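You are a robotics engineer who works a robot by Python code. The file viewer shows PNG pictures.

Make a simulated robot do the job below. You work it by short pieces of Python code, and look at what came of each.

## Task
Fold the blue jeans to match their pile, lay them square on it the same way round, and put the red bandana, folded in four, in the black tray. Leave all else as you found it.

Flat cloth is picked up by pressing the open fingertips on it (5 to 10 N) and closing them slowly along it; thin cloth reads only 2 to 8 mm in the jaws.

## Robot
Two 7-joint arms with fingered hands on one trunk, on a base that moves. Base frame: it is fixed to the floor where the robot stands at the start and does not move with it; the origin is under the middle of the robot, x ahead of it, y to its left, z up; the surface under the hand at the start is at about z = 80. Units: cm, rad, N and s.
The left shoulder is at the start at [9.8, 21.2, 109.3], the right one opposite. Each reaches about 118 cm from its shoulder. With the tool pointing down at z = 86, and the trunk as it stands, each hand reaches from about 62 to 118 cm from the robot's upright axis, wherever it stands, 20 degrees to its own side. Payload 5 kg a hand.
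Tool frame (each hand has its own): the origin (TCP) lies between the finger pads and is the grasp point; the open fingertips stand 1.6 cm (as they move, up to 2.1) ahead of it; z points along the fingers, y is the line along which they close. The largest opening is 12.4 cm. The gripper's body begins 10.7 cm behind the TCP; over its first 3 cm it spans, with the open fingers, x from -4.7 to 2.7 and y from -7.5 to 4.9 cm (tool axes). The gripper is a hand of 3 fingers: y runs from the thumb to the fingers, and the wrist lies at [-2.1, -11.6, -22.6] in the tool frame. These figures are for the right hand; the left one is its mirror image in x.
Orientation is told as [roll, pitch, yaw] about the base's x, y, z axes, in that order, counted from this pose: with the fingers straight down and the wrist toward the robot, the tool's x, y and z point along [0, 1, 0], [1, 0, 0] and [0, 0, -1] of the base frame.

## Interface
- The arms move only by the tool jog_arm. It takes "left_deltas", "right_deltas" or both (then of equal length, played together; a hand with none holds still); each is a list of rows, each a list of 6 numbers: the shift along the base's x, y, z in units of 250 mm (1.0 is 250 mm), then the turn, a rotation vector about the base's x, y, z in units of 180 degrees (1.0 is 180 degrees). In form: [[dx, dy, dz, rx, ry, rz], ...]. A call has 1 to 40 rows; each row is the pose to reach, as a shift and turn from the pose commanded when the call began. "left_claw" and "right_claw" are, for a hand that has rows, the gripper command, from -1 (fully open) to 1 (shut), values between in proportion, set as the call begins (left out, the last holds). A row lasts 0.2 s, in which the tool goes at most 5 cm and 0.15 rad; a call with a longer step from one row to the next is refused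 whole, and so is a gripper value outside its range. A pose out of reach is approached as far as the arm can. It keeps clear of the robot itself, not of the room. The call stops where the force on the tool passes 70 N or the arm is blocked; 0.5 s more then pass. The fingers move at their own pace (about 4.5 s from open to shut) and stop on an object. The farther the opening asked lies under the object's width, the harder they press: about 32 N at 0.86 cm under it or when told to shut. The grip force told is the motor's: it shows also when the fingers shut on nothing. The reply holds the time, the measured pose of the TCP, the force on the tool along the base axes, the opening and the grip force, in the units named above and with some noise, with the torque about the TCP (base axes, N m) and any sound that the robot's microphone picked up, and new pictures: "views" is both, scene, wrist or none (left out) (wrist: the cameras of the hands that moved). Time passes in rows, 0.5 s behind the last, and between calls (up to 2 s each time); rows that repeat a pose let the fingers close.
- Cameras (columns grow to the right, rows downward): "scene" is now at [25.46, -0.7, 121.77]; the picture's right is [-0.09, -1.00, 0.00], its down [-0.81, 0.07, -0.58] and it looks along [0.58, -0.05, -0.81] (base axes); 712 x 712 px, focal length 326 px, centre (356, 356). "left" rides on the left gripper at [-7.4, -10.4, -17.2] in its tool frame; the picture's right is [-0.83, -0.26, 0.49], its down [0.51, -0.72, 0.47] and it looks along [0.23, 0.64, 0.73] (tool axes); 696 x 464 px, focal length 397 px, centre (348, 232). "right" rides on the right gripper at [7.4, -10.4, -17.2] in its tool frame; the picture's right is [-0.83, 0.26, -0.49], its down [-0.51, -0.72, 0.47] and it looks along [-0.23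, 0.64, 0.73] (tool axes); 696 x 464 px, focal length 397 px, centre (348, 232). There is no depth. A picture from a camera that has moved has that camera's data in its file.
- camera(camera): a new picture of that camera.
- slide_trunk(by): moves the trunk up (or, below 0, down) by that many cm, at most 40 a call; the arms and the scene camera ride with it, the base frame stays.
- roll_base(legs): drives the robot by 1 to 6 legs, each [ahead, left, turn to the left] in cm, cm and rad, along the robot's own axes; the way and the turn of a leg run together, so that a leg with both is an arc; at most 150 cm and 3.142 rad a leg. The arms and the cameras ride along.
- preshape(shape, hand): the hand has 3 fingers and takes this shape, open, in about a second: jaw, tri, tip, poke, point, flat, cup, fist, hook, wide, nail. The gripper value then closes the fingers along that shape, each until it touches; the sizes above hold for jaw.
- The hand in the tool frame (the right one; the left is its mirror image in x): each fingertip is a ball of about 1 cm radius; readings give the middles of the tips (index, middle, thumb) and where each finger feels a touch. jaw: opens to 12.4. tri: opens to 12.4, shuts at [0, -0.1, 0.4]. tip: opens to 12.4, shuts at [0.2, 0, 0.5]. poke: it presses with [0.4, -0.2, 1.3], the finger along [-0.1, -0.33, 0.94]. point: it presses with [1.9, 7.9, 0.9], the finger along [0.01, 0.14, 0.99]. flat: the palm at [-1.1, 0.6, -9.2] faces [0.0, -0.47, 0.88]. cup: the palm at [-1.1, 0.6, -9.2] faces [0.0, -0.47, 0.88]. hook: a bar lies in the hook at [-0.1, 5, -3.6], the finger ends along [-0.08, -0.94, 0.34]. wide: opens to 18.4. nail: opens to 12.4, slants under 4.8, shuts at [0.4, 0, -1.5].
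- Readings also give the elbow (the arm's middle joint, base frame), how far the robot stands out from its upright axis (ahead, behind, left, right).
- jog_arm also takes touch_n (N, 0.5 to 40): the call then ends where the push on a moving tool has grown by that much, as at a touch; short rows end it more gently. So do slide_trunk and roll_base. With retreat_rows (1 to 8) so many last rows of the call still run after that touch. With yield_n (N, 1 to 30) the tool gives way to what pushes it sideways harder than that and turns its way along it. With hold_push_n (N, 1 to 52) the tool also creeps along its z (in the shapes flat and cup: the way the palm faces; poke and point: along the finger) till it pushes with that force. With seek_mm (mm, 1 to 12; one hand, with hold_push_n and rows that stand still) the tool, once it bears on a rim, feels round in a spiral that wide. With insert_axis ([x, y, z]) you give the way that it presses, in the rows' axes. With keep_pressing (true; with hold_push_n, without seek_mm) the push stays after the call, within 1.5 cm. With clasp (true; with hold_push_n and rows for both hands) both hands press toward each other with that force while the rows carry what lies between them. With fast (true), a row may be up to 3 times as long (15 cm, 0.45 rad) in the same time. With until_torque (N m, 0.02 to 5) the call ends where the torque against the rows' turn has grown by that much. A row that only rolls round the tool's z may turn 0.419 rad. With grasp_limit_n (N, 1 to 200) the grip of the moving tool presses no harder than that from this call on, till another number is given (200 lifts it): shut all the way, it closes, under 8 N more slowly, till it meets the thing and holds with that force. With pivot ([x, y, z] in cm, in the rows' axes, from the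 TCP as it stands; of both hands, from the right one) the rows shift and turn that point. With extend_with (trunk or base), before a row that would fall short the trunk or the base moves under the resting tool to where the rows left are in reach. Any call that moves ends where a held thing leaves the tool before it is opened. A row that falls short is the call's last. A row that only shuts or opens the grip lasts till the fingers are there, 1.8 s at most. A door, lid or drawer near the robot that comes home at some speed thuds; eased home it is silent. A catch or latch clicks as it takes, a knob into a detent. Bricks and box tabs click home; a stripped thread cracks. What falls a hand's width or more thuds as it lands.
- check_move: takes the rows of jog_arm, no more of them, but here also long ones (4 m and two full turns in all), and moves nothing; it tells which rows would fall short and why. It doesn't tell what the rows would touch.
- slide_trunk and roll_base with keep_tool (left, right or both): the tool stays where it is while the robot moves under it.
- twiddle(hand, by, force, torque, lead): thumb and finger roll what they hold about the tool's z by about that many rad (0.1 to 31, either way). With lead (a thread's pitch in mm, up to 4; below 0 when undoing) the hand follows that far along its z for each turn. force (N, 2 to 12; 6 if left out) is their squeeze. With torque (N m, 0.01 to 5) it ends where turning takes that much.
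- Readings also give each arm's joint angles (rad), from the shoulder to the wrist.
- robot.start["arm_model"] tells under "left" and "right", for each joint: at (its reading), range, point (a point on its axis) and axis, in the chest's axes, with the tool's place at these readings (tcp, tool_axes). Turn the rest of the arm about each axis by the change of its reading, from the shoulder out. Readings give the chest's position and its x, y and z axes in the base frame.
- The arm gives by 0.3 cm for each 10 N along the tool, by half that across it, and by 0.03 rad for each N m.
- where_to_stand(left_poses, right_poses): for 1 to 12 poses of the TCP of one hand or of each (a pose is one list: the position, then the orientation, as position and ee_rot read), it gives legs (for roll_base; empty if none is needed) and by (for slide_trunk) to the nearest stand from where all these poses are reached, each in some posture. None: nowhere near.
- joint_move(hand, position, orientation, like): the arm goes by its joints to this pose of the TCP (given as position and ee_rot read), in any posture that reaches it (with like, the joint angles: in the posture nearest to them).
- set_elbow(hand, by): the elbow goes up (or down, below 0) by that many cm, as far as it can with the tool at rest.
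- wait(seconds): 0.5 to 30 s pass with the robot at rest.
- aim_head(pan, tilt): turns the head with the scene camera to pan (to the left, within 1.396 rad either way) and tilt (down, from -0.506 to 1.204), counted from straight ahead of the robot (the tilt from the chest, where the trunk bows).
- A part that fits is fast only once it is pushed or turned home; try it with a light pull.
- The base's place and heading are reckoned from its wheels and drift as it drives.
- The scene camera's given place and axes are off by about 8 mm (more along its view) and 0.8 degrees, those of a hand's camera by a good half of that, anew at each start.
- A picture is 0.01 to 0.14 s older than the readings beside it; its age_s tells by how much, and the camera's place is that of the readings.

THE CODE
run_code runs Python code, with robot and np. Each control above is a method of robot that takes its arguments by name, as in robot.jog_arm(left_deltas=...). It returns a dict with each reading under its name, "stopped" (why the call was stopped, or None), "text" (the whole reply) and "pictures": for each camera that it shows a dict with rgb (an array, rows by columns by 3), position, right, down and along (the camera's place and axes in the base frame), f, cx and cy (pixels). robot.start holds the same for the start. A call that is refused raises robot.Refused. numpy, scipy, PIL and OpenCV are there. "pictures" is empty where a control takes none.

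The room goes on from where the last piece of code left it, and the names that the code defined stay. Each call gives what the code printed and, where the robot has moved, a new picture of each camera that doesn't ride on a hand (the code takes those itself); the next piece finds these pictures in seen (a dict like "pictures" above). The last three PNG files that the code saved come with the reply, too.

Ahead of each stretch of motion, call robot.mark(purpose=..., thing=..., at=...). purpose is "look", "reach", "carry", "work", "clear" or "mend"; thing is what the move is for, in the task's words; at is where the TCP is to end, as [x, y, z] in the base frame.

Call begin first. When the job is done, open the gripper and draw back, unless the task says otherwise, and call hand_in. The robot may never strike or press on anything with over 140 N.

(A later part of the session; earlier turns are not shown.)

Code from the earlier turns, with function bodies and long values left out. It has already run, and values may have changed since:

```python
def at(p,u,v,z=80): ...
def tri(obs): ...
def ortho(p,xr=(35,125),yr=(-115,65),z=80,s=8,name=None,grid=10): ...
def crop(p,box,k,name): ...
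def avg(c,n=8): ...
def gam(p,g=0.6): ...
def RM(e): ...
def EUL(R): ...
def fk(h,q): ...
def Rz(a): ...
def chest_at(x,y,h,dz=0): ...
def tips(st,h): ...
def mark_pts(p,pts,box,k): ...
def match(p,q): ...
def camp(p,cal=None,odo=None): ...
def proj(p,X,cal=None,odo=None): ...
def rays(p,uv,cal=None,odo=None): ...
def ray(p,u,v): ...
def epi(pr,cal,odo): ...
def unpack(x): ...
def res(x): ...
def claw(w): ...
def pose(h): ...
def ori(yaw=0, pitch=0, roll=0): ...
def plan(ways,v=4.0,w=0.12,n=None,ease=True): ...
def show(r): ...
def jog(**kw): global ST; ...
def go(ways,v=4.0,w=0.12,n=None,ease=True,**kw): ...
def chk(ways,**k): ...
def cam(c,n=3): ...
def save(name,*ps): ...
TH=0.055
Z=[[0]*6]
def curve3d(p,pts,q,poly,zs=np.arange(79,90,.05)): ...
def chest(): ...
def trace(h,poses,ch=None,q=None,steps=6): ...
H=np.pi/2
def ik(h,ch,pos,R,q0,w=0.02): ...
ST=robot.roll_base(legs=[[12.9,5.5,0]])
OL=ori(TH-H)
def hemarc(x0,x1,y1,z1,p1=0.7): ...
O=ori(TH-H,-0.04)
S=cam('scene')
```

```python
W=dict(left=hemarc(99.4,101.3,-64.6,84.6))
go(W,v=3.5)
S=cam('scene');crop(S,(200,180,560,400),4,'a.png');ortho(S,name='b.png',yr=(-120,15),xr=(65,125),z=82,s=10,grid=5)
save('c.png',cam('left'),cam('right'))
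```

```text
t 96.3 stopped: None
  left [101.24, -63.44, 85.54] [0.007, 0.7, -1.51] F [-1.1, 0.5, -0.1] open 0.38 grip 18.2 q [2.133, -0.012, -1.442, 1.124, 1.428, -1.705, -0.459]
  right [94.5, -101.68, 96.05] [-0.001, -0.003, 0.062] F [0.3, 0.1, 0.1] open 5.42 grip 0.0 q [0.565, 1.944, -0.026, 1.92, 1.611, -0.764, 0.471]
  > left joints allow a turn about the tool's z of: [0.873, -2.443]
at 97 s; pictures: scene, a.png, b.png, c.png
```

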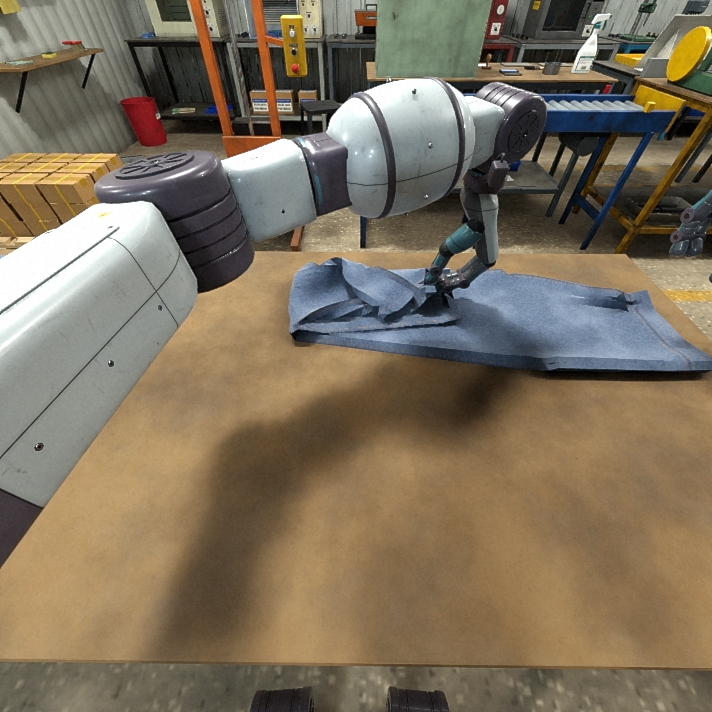

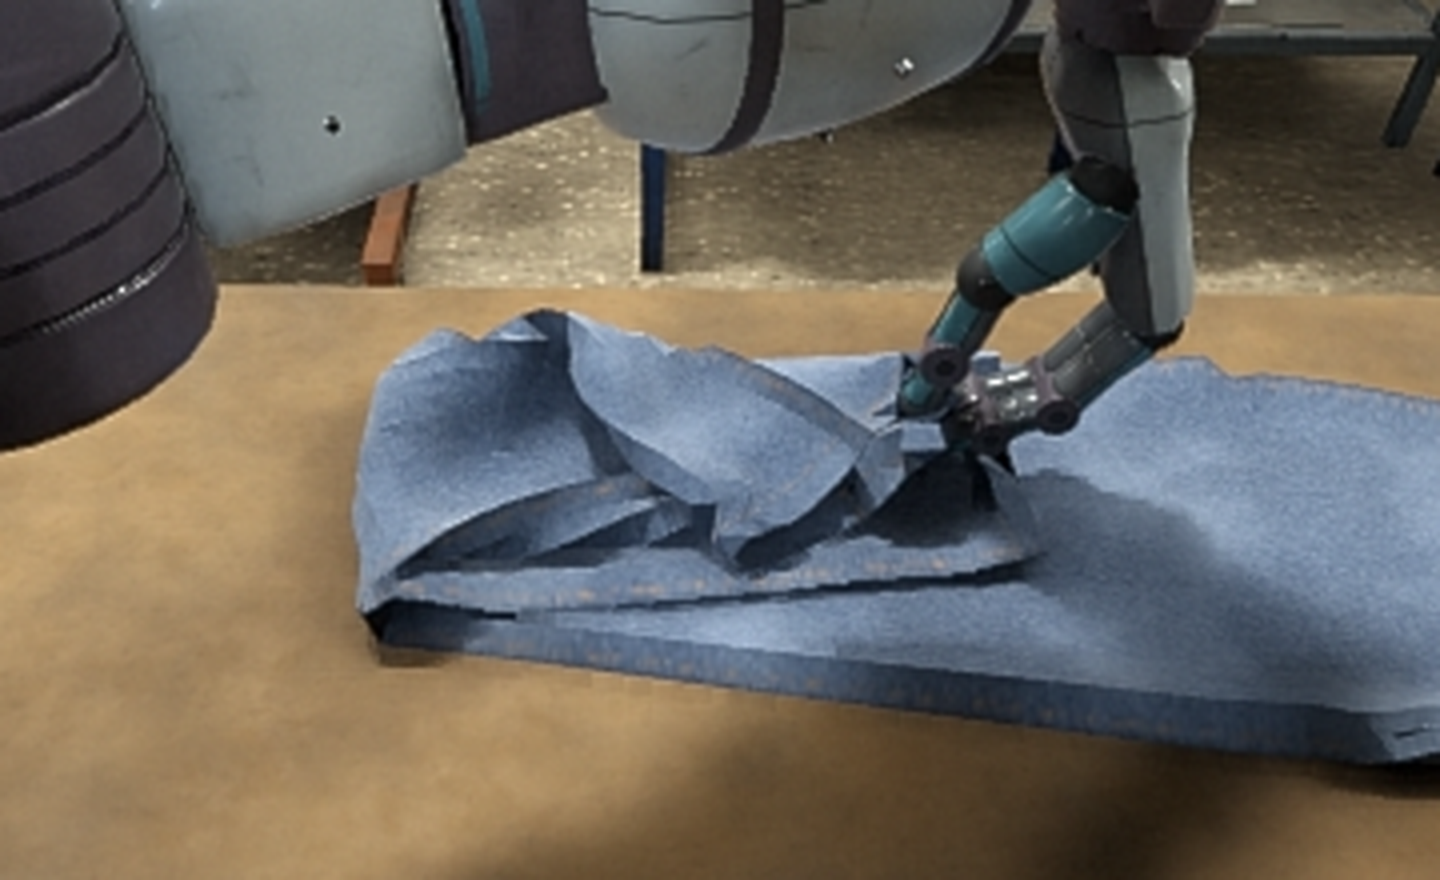

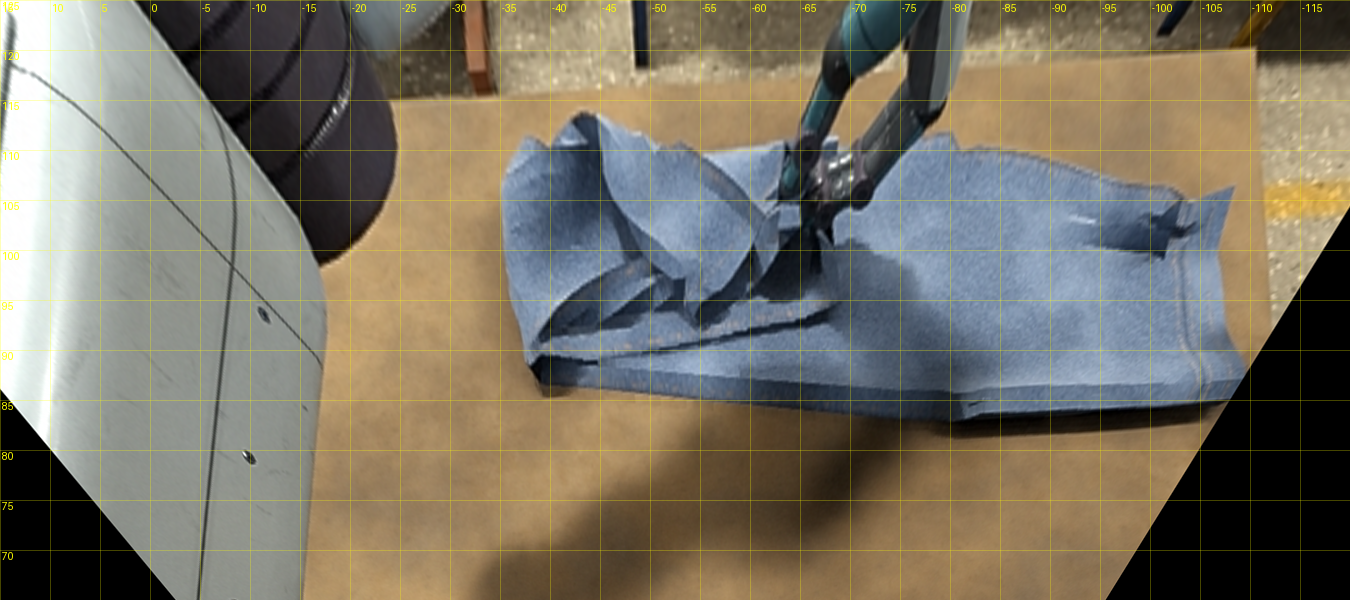

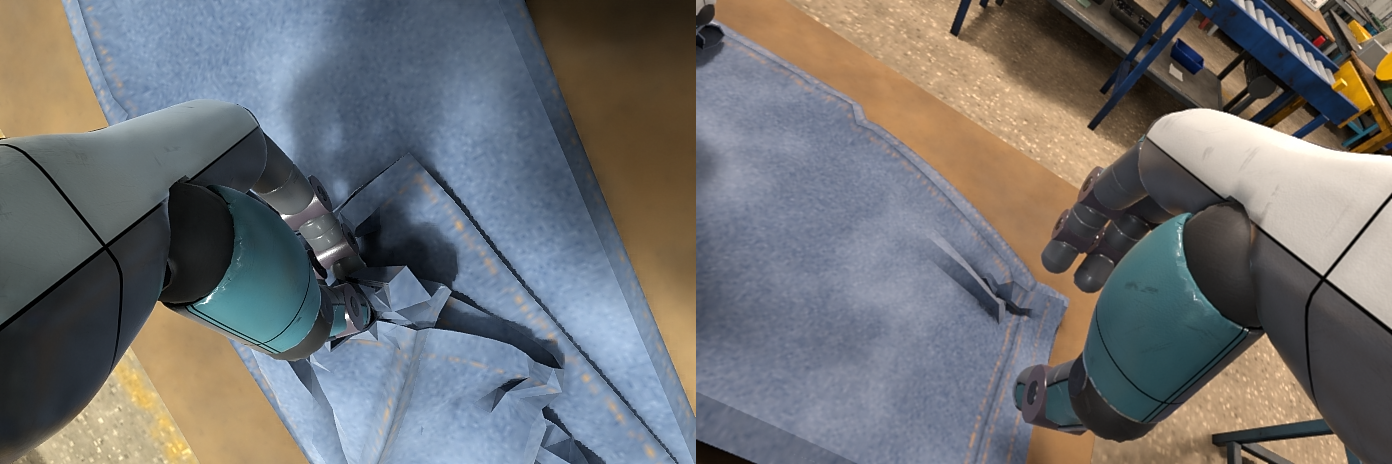

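```python
Lx=cam('left',6);crop(gam(Lx,.8),(220,220,620,464),3.6,'a.png')
S=cam('scene',10);crop(gam(S,.85),(275,240,485,355),7,'b.png')
```

```text
at 97 s; pictures: a.png, b.png
```

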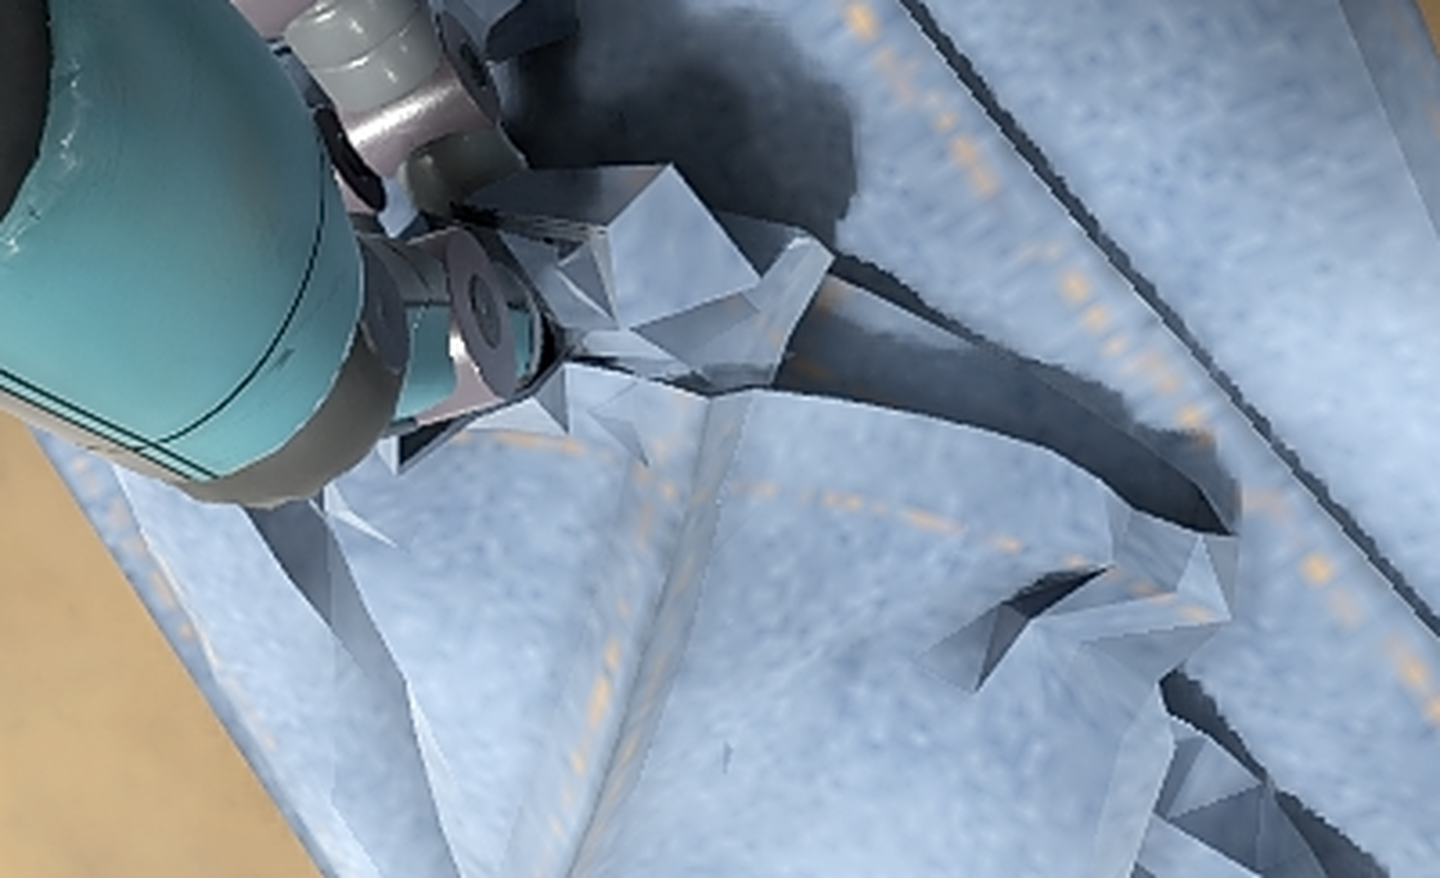

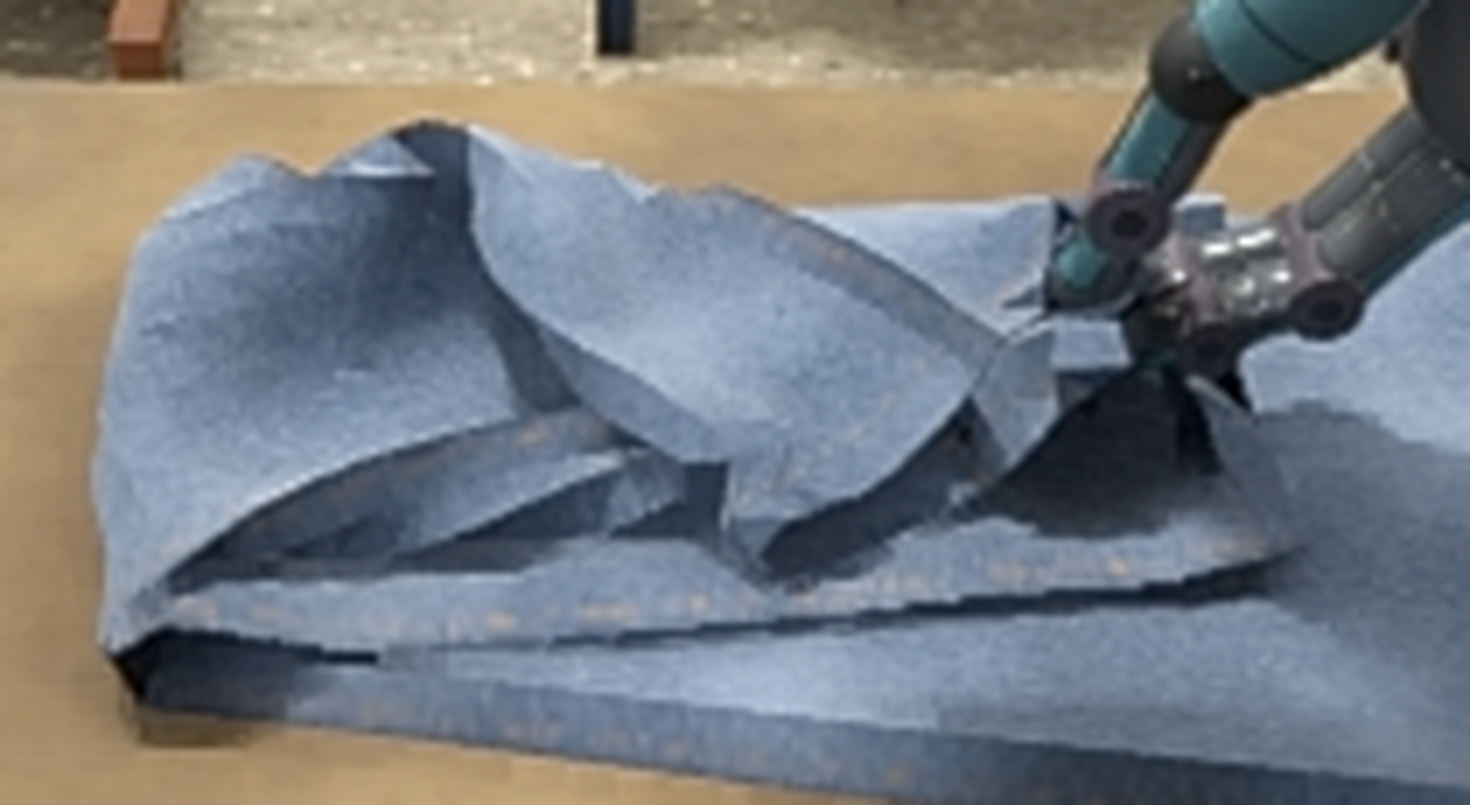

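```python
robot.mark(purpose='mend',thing='blue jeans',at=[99.4,-7.5,82.5])
go(dict(left=[([101.2,-59,95],ori(TH-H,.55)),([100.8,-49,104.5],ori(TH-H,.35)),([100.3,-37,108.5],ori(TH-H,.1)),([99.8,-24,105],ori(TH-H,-.1)),([99.5,-13,96.5],ori(TH-H,-.15))]),v=3.5)
S=cam('scene',6);crop(gam(S,.85),(100,160,400,360),4.5,'a.png')
```

```text
t 101.9 stopped: None
  left [99.5, -13.0, 96.42] [0.002, -0.141, -1.52] F [-0.5, -0.8, -0.8] open 0.41 grip 17.6 q [1.873, 0.89, -0.829, 1.293, 1.984, -1.688, -1.129]
  right [94.5, -101.68, 96.05] [-0.001, -0.003, 0.062] F [0.0, -0.1, 0.0] open 5.42 grip 0.2 q [0.567, 1.944, -0.026, 1.92, 1.613, -0.764, 0.471]
  > left joints allow a turn about the tool's z of: [1.745, -4.363]
at 103 s; pictures: scene, a.png
```

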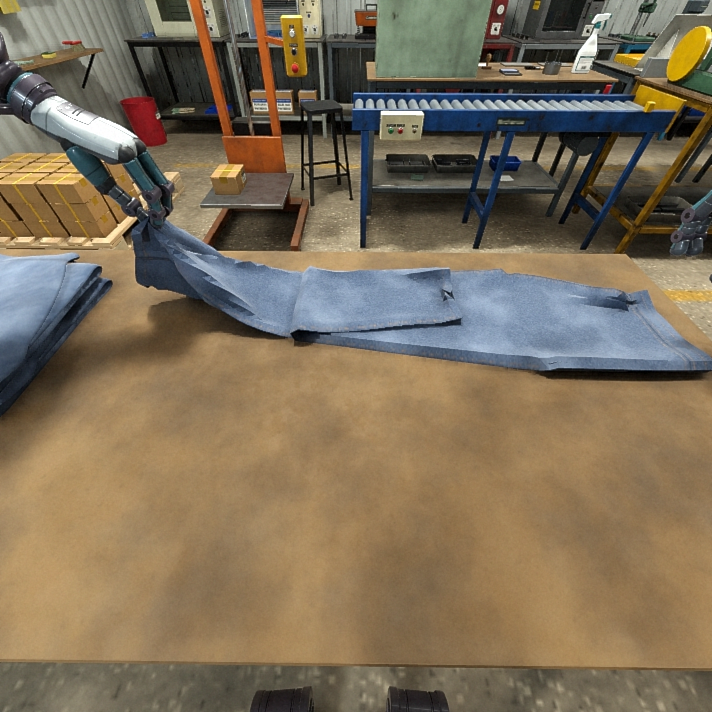

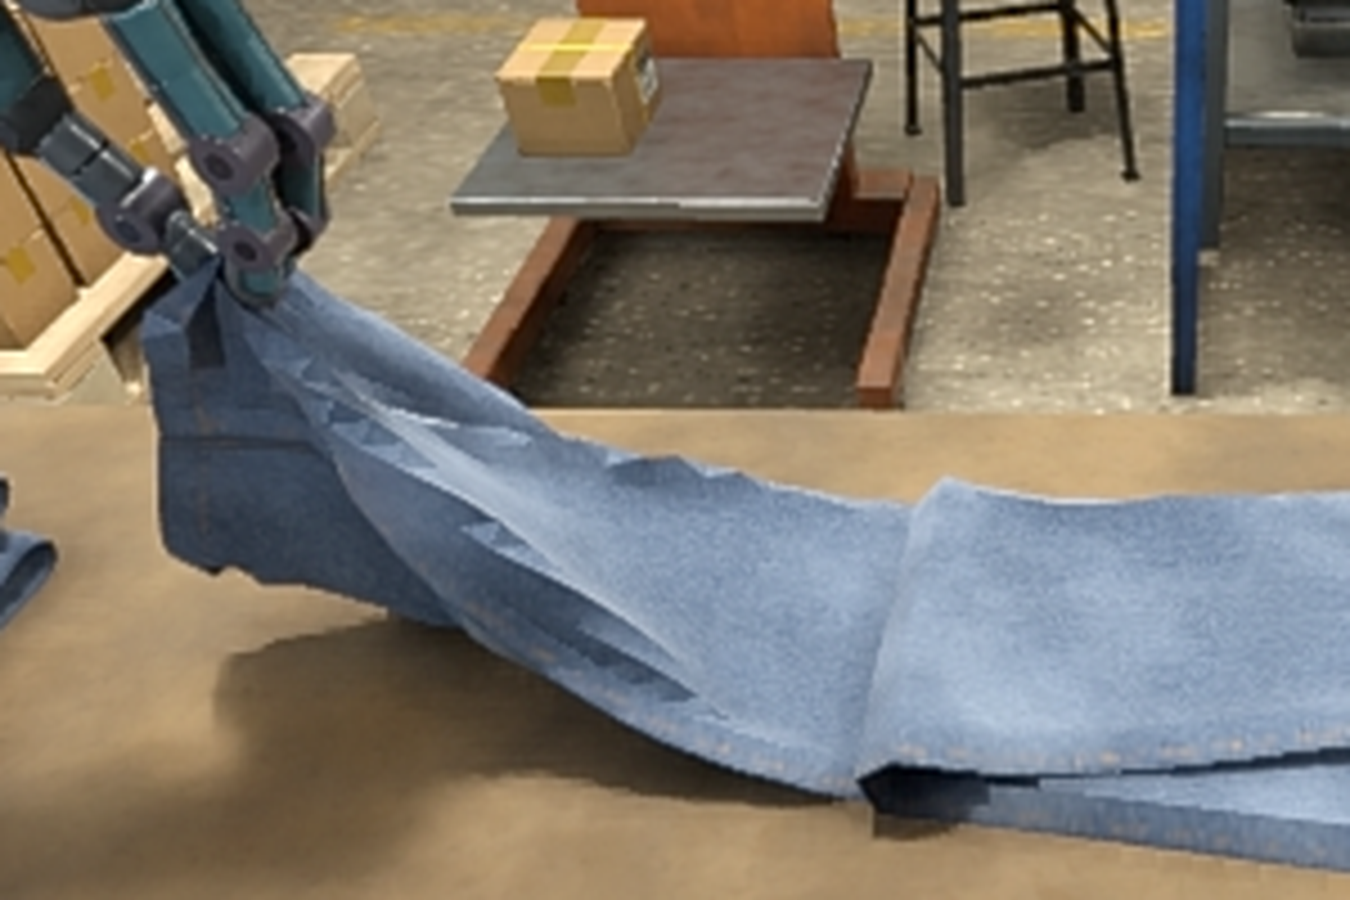

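```python
go(dict(left=[([99.4,-9.3,90],ori(TH-H,-.1)),([99.4,-7.6,84.5],ori(TH-H,-.03))]),v=1.5)
S=cam('scene',8);crop(gam(S,.85),(100,200,340,360),6,'a.png');ortho(S,name='b.png',yr=(-60,10),xr=(75,120),z=81,s=18,grid=5)
```

```text
t 105.4 stopped: None
  left [99.45, -7.66, 84.53] [-0.003, -0.035, -1.517] F [-0.8, -1.4, -0.4] open 0.41 grip 17.7 q [1.768, 0.929, -0.897, 1.248, 1.892, -1.628, -1.295]
  right [94.51, -101.71, 96.04] [-0.001, -0.003, 0.062] F [0.0, -0.1, -0.2] open 5.42 grip 0.0 q [0.567, 1.944, -0.026, 1.92, 1.611, -0.764, 0.471]
  > left joints allow a turn about the tool's z of: [1.745, -4.014]
at 106 s; pictures: scene, a.png, b.png
```

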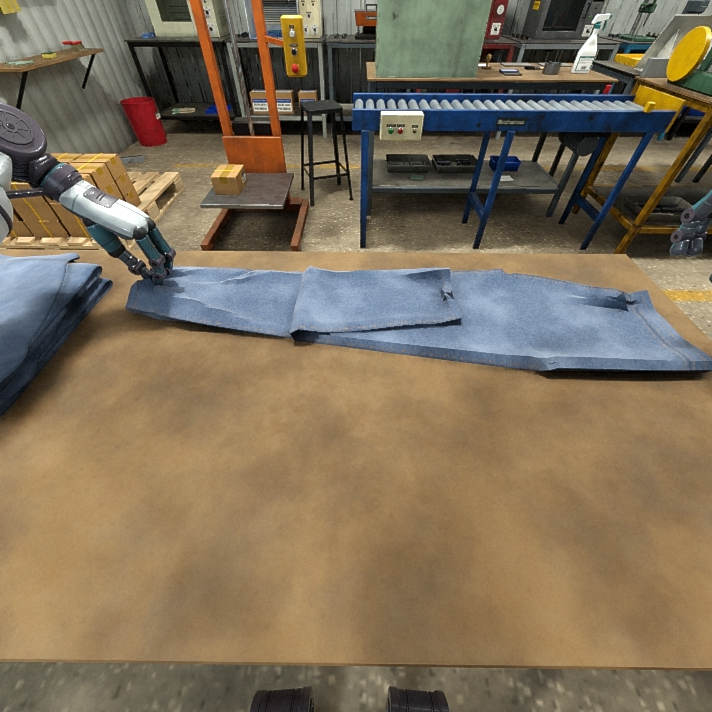

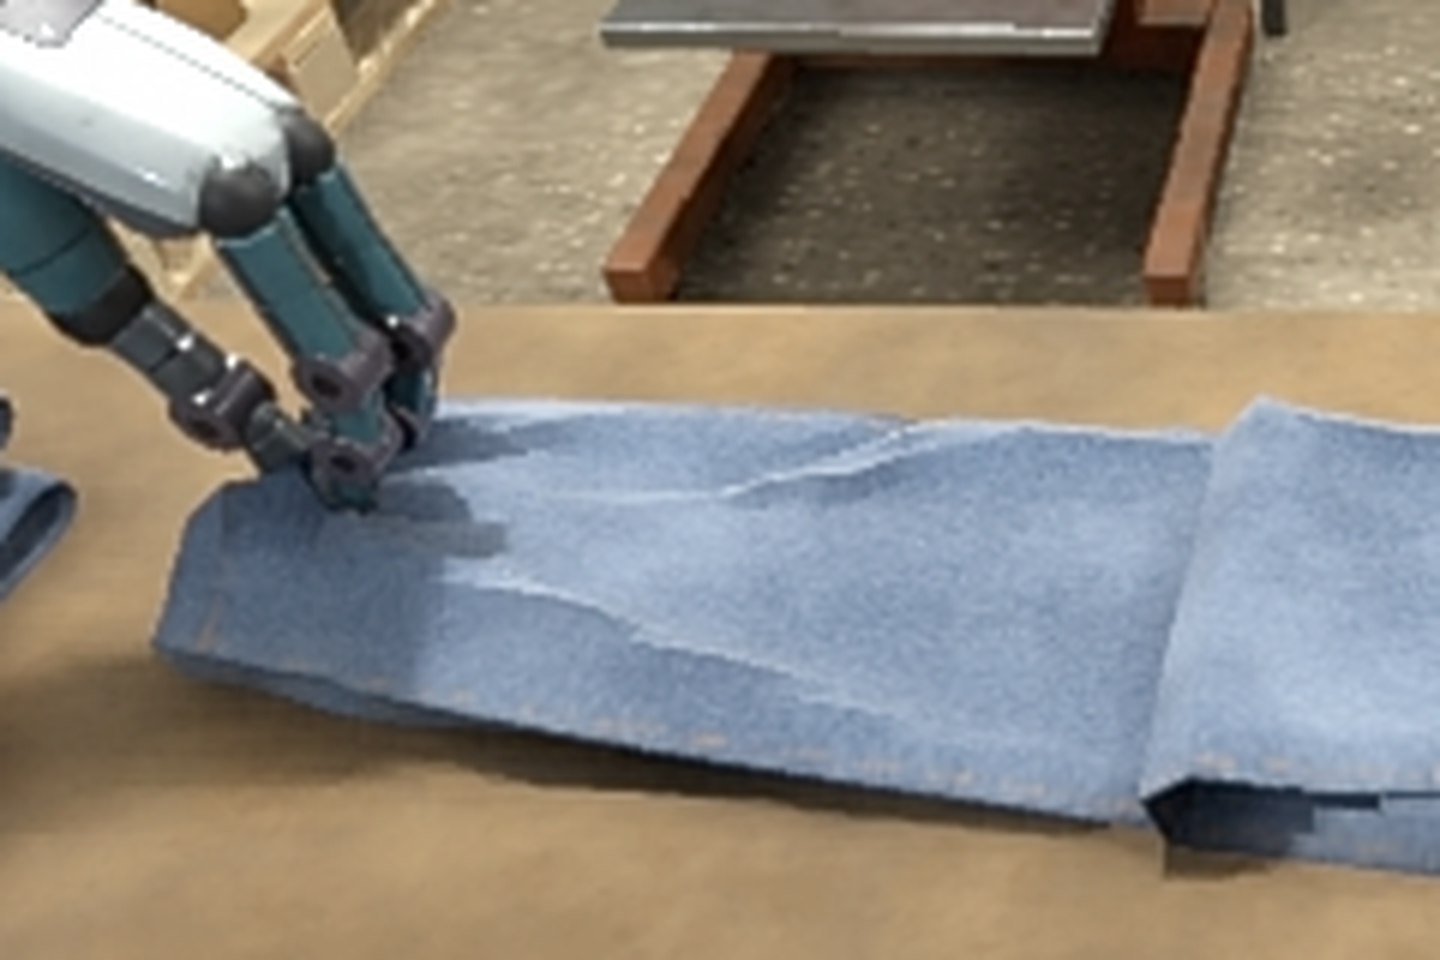

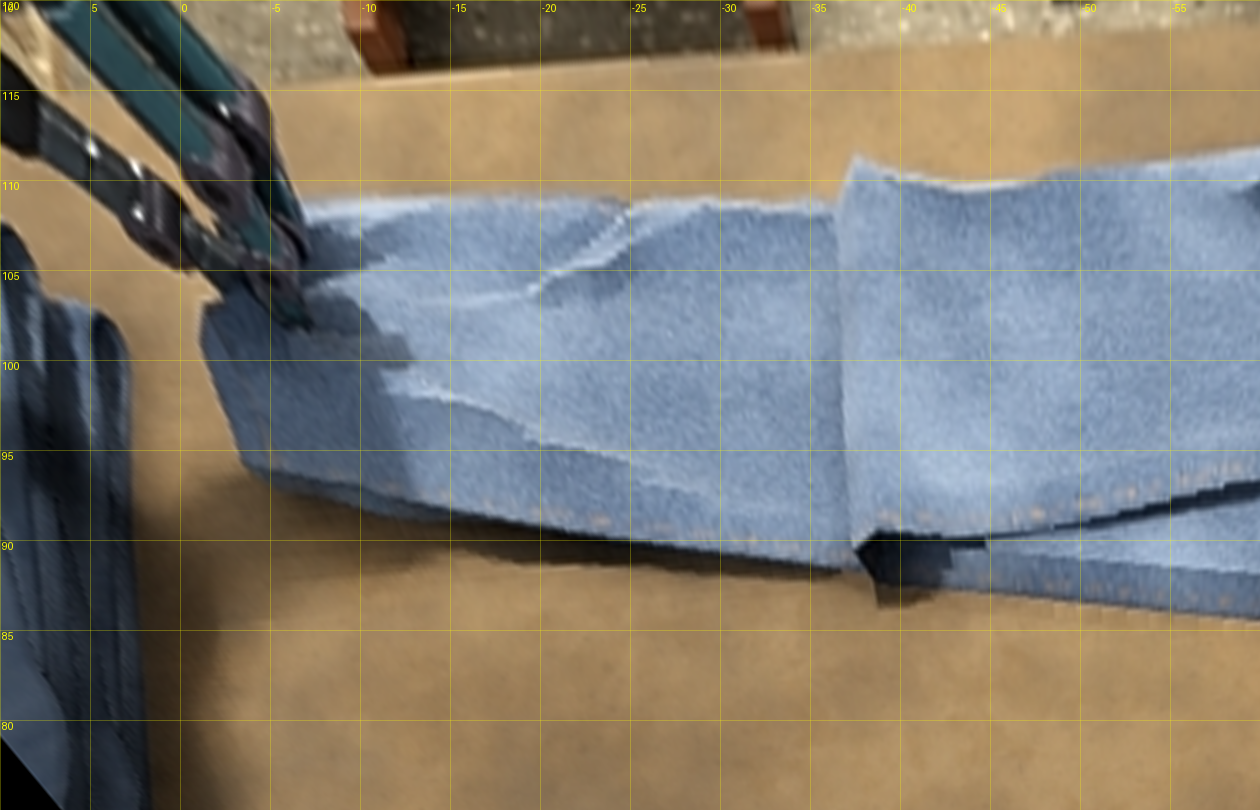

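```python
go(dict(left=[([99.4,-7.5,82.3],OL)]),v=1.2)
go(dict(left=[([99.4,-7.5,82.5],OL),([99.4,-8,83.2],OL),([99.4,-9.5,85],OL)]),n=9,left_claw=claw(6.5))
S=cam('scene',8);crop(gam(S,.85),(100,200,340,360),6,'a.png');ortho(S,name='b.png',yr=(-60,10),xr=(75,120),z=80.5,s=18,grid=5)
```

```text
t 106.7 stopped: None
  left [99.44, -7.47, 82.31] [-0.002, 0.0, -1.517] F [-0.5, -1.9, 0.1] open 0.41 grip 18.3 q [1.747, 0.927, -0.906, 1.257, 1.855, -1.607, -1.304]
  right [94.51, -101.71, 96.03] [-0.001, -0.003, 0.062] F [-0.1, 0.1, -0.2] open 5.42 grip 0.1 q [0.567, 1.944, -0.026, 1.92, 1.611, -0.764, 0.471]
  > left joints allow a turn about the tool's z of: [1.745, -4.014]
t 108.9 stopped: None
  left [99.31, -9.49, 85.06] [0.0, 0.002, -1.517] F [-0.5, 0.0, -0.1] open 6.38 grip 0.2 q [1.768, 0.922, -0.894, 1.304, 1.855, -1.62, -1.239]
  right [94.49, -101.69, 96.05] [-0.001, -0.003, 0.062] F [0.0, 0.0, -0.1] open 5.42 grip 0.2 q [0.565, 1.944, -0.026, 1.92, 1.611, -0.764, 0.471]
  > left joints allow a turn about the tool's z of: [1.745, -4.014]
at 109 s; pictures: scene, a.png, b.png
```

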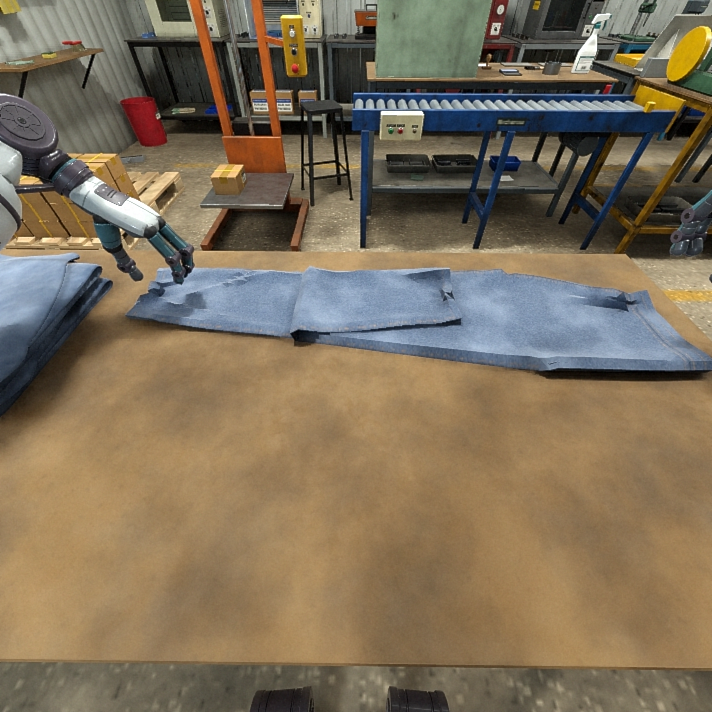

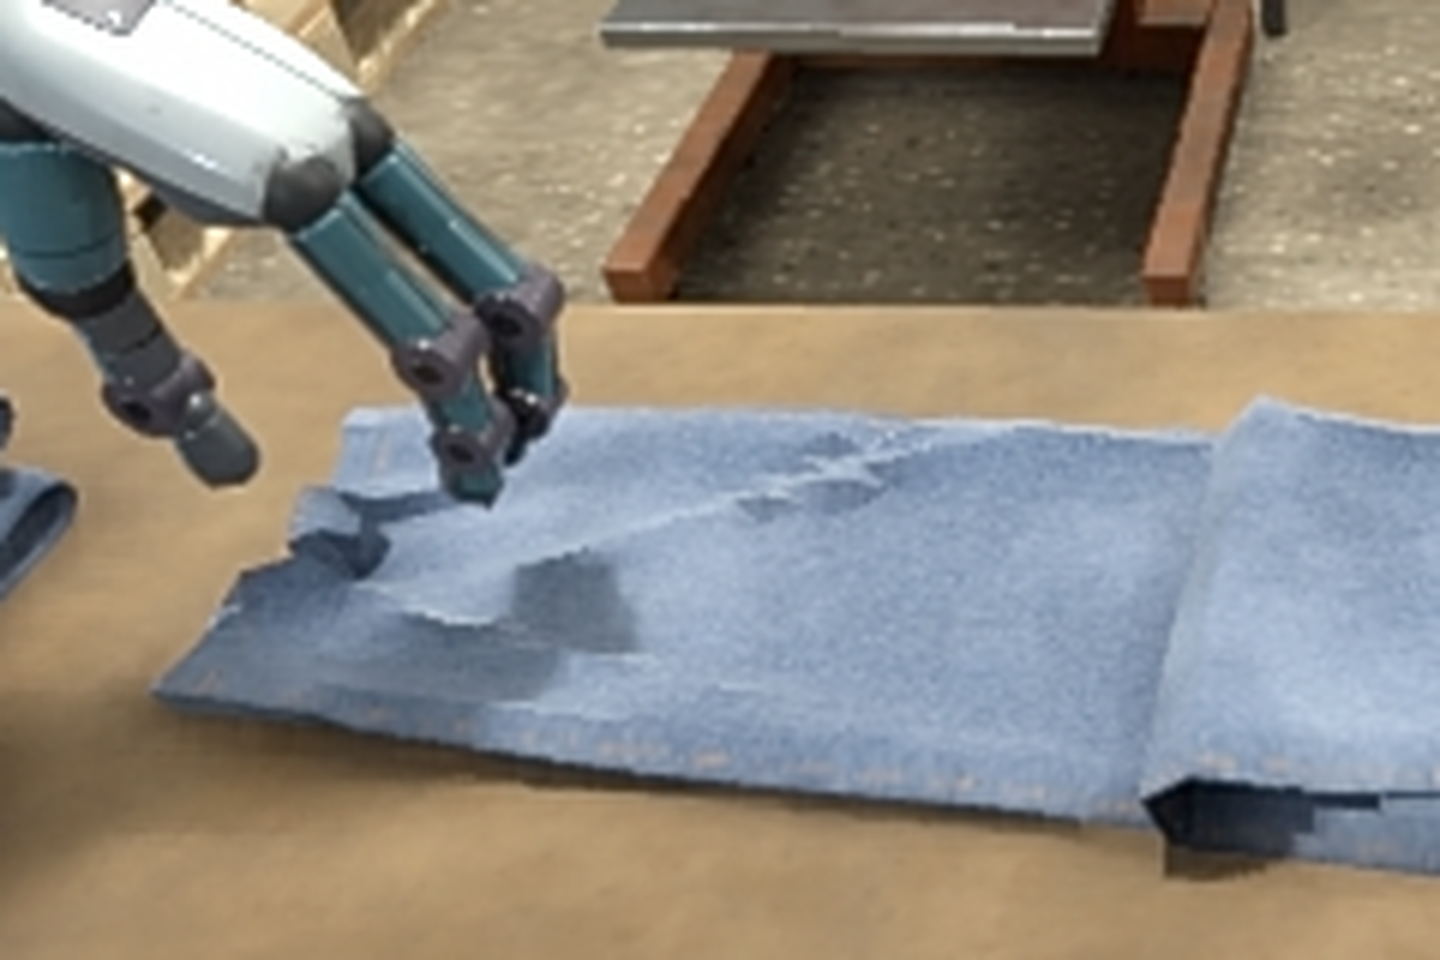

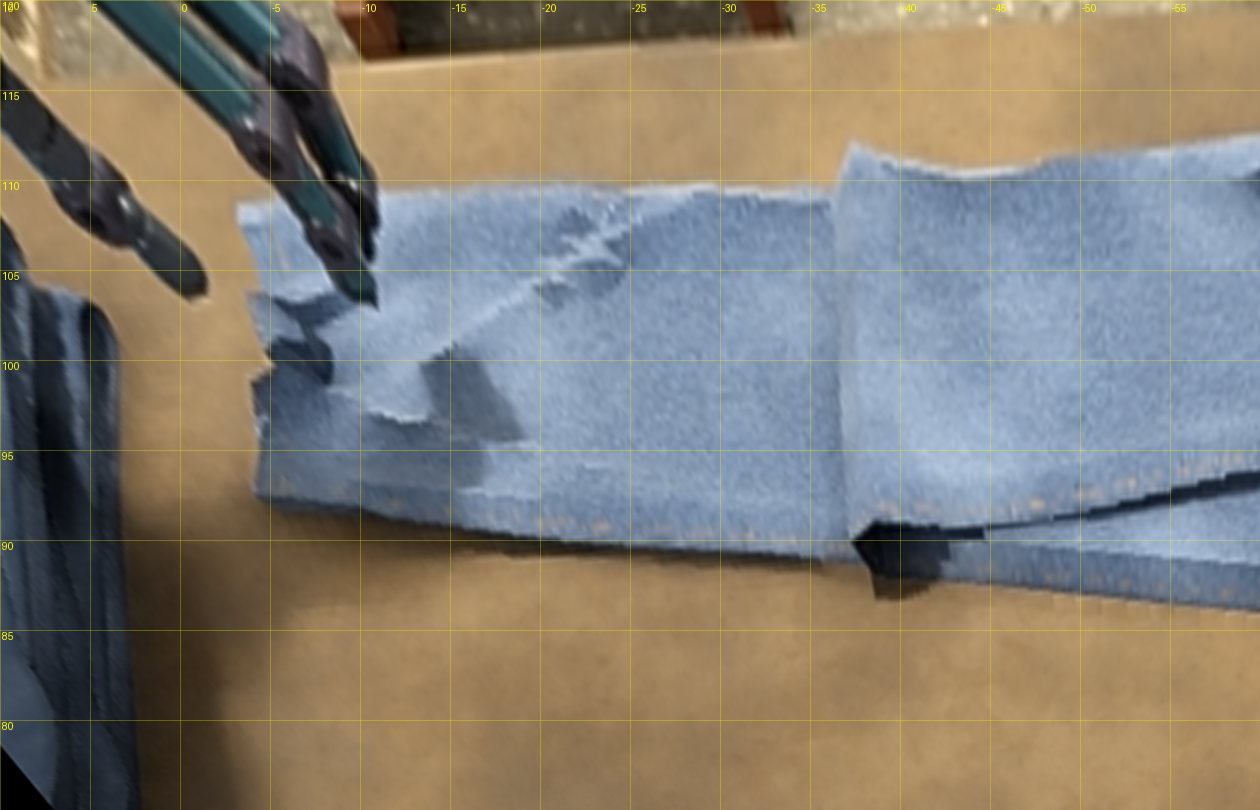

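```python
robot.mark(purpose='mend',thing='blue jeans',at=[99.6,-10.2,81.4])
O=ori(TH-H,0.012)
go(dict(left=[([99.6,-10.2,82.0],O)]),v=1.5)
r=jog(left_deltas=Z*6,hold_push_n=10)
r=jog(left_deltas=Z*10,hold_push_n=10,left_claw=1,grasp_limit_n=22)
print(ST['left_fingertips'])
S=cam('scene',8);crop(gam(S,.85),(100,200,340,360),6,'a.png')
go(dict(left=[([99.7,-12,88],OL)]),v=2)
S=cam('scene',8);crop(gam(S,.85),(100,200,340,360),6,'b.png')
```

```text
t 110.0 stopped: None
  left [99.68, -10.2, 81.89] [0.007, 0.01, -1.508] F [-0.3, -0.3, 0.2] open 6.41 grip 0.0 q [1.745, 0.92, -0.923, 1.311, 1.843, -1.564, -1.25]
  right [94.51, -101.69, 96.04] [-0.001, -0.003, 0.062] F [-0.1, 0.1, -0.2] open 5.42 grip 0.1 q [0.569, 1.944, -0.026, 1.92, 1.613, -0.766, 0.469]
  > left joints allow a turn about the tool's z of: [1.92, -4.014]
t 111.4 stopped: None
  left [99.64, -10.2, 81.4] [0.007, 0.0, -1.508] F [-0.8, 0.5, 10.8] open 6.44 grip 0.1 q [1.735, 0.916, -0.918, 1.302, 1.848, -1.559, -1.262]
  right [94.43, -101.76, 96.09] [0.0, -0.005, 0.062] F [0.1, 0.1, -0.3] open 5.42 grip 0.1 q [0.569, 1.944, -0.026, 1.92, 1.613, -0.766, 0.469]
  > left joints allow a turn about the tool's z of: [1.92, -4.014]
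t 117.4 stopped: None
  left [99.71, -10.38, 81.34] [0.005, -0.002, -1.51] F [0.2, -5.3, 9.6] open 2.0 grip 22.2 q [1.733, 0.915, -0.916, 1.3, 1.848, -1.56, -1.262]
  right [94.45, -101.81, 96.07] [0.0, -0.005, 0.062] F [0.1, 0.1, -0.1] open 5.42 grip 0.1 q [0.569, 1.944, -0.026, 1.92, 1.613, -0.766, 0.469]
  > left joints allow a turn about the tool's z of: [1.92, -4.014]
[[-0.93, 3.22, 0.38], [1.56, 3.22, 0.43], [-0.19, 0.97, -0.2]]
t 119.1 stopped: None
  left [99.6, -11.77, 87.3] [-0.003, 0.012, -1.517] F [-0.4, -0.8, -1.0] open 1.88 grip 22.1 q [1.812, 0.906, -0.913, 1.333, 1.855, -1.627, -1.176]
  right [94.49, -101.69, 96.05] [-0.001, -0.003, 0.062] F [0.0, 0.2, -0.1] open 5.42 grip 0.0 q [0.569, 1.944, -0.026, 1.92, 1.613, -0.766, 0.469]
  > left joints allow a turn about the tool's z of: [1.92, -4.014]
at 120 s; pictures: scene, a.png, b.png
```

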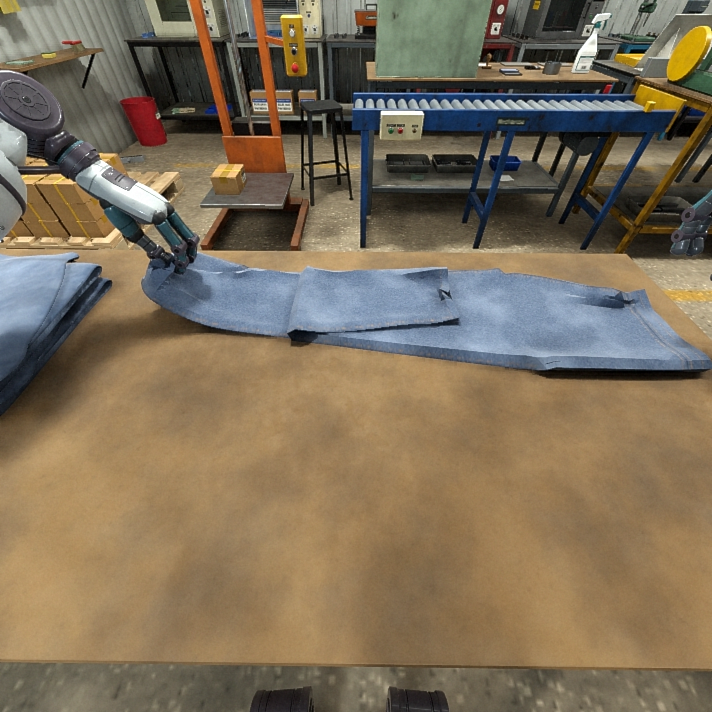

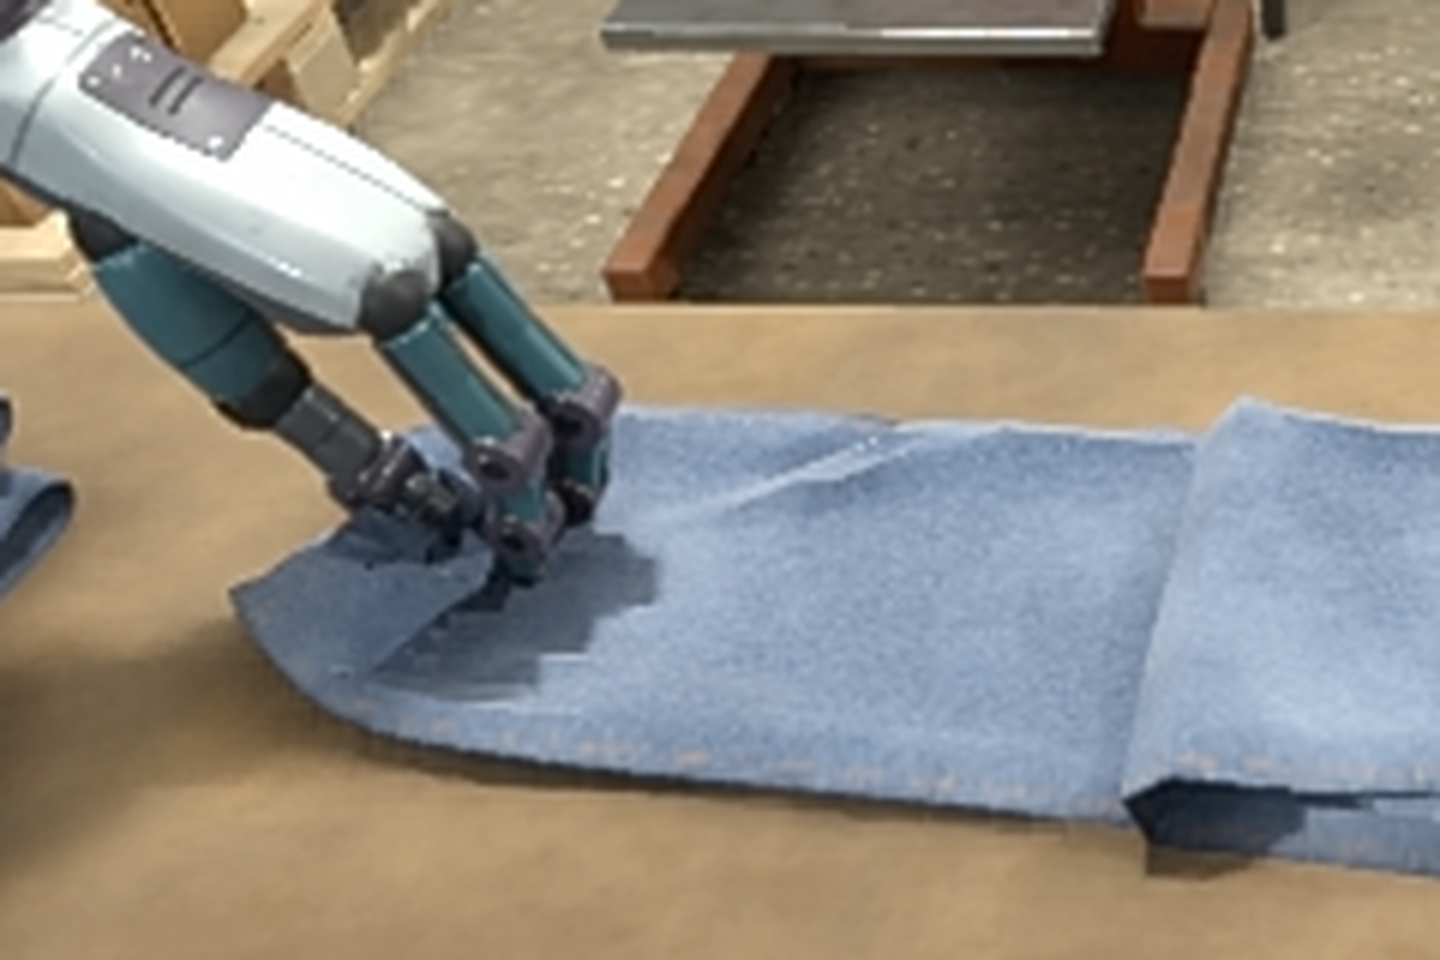

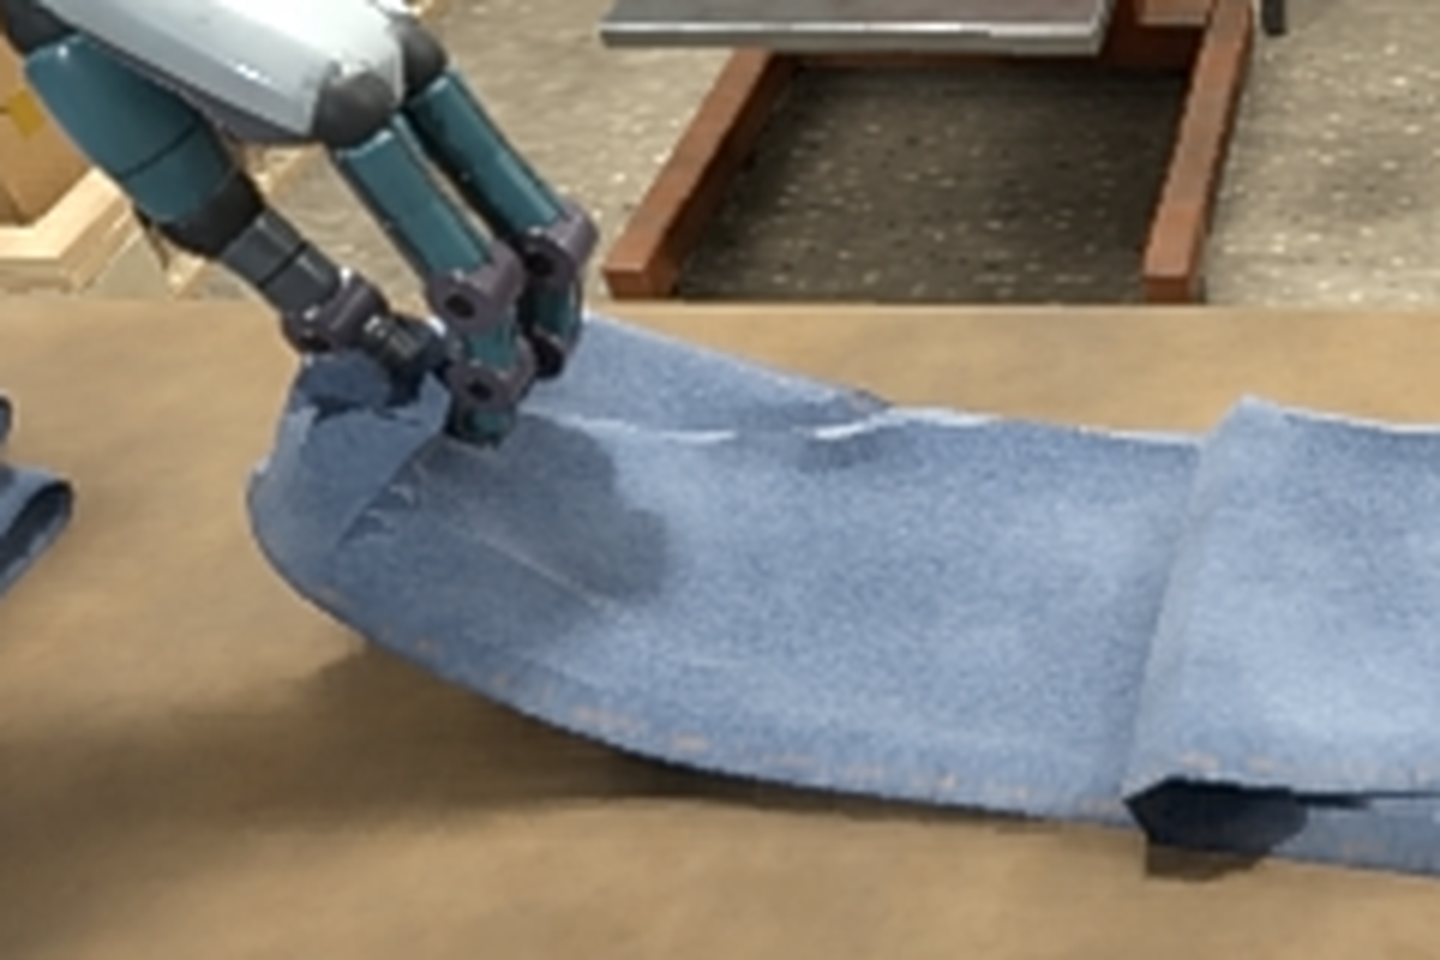

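```python
robot.mark(purpose='work',thing='blue jeans',at=[101.3,-56.5,86.6])
A=[(-16,95),(-25,100.8),(-35.5,102.5),(-45.5,99.8),(-52.8,93.3),(-56.8,86.6)]
ps=np.array([0,0.1,0.3,0.6,0.85,1])*.7
W=dict(left=[([99.7+1.4*(y+12)/(-45),y,z],ori(TH-H,p)) for (y,z),p in zip(A,ps)])
go(W,v=3.2)
S=cam('scene',6);crop(gam(S,.85),(270,220,500,370),6,'a.png');ortho(S,name='b.png',yr=(-120,-20),xr=(70,125),z=82,s=12,grid=5)
save('c.png',cam('left'))
```

```text
t 124.9 stopped: None
  left [101.13, -56.79, 86.63] [0.001, 0.7, -1.519] F [-0.5, 0.3, 0.1] open 1.62 grip 22.2 q [2.149, 0.122, -1.447, 1.248, 1.461, -1.716, -0.471]
  right [94.49, -101.69, 96.05] [-0.001, -0.003, 0.062] F [0.0, 0.3, 0.3] open 5.42 grip 0.1 q [0.567, 1.944, -0.026, 1.92, 1.611, -0.764, 0.471]
  > left joints allow a turn about the tool's z of: [1.047, -2.793]
at 125 s; pictures: scene, a.png, b.png, c.png
```

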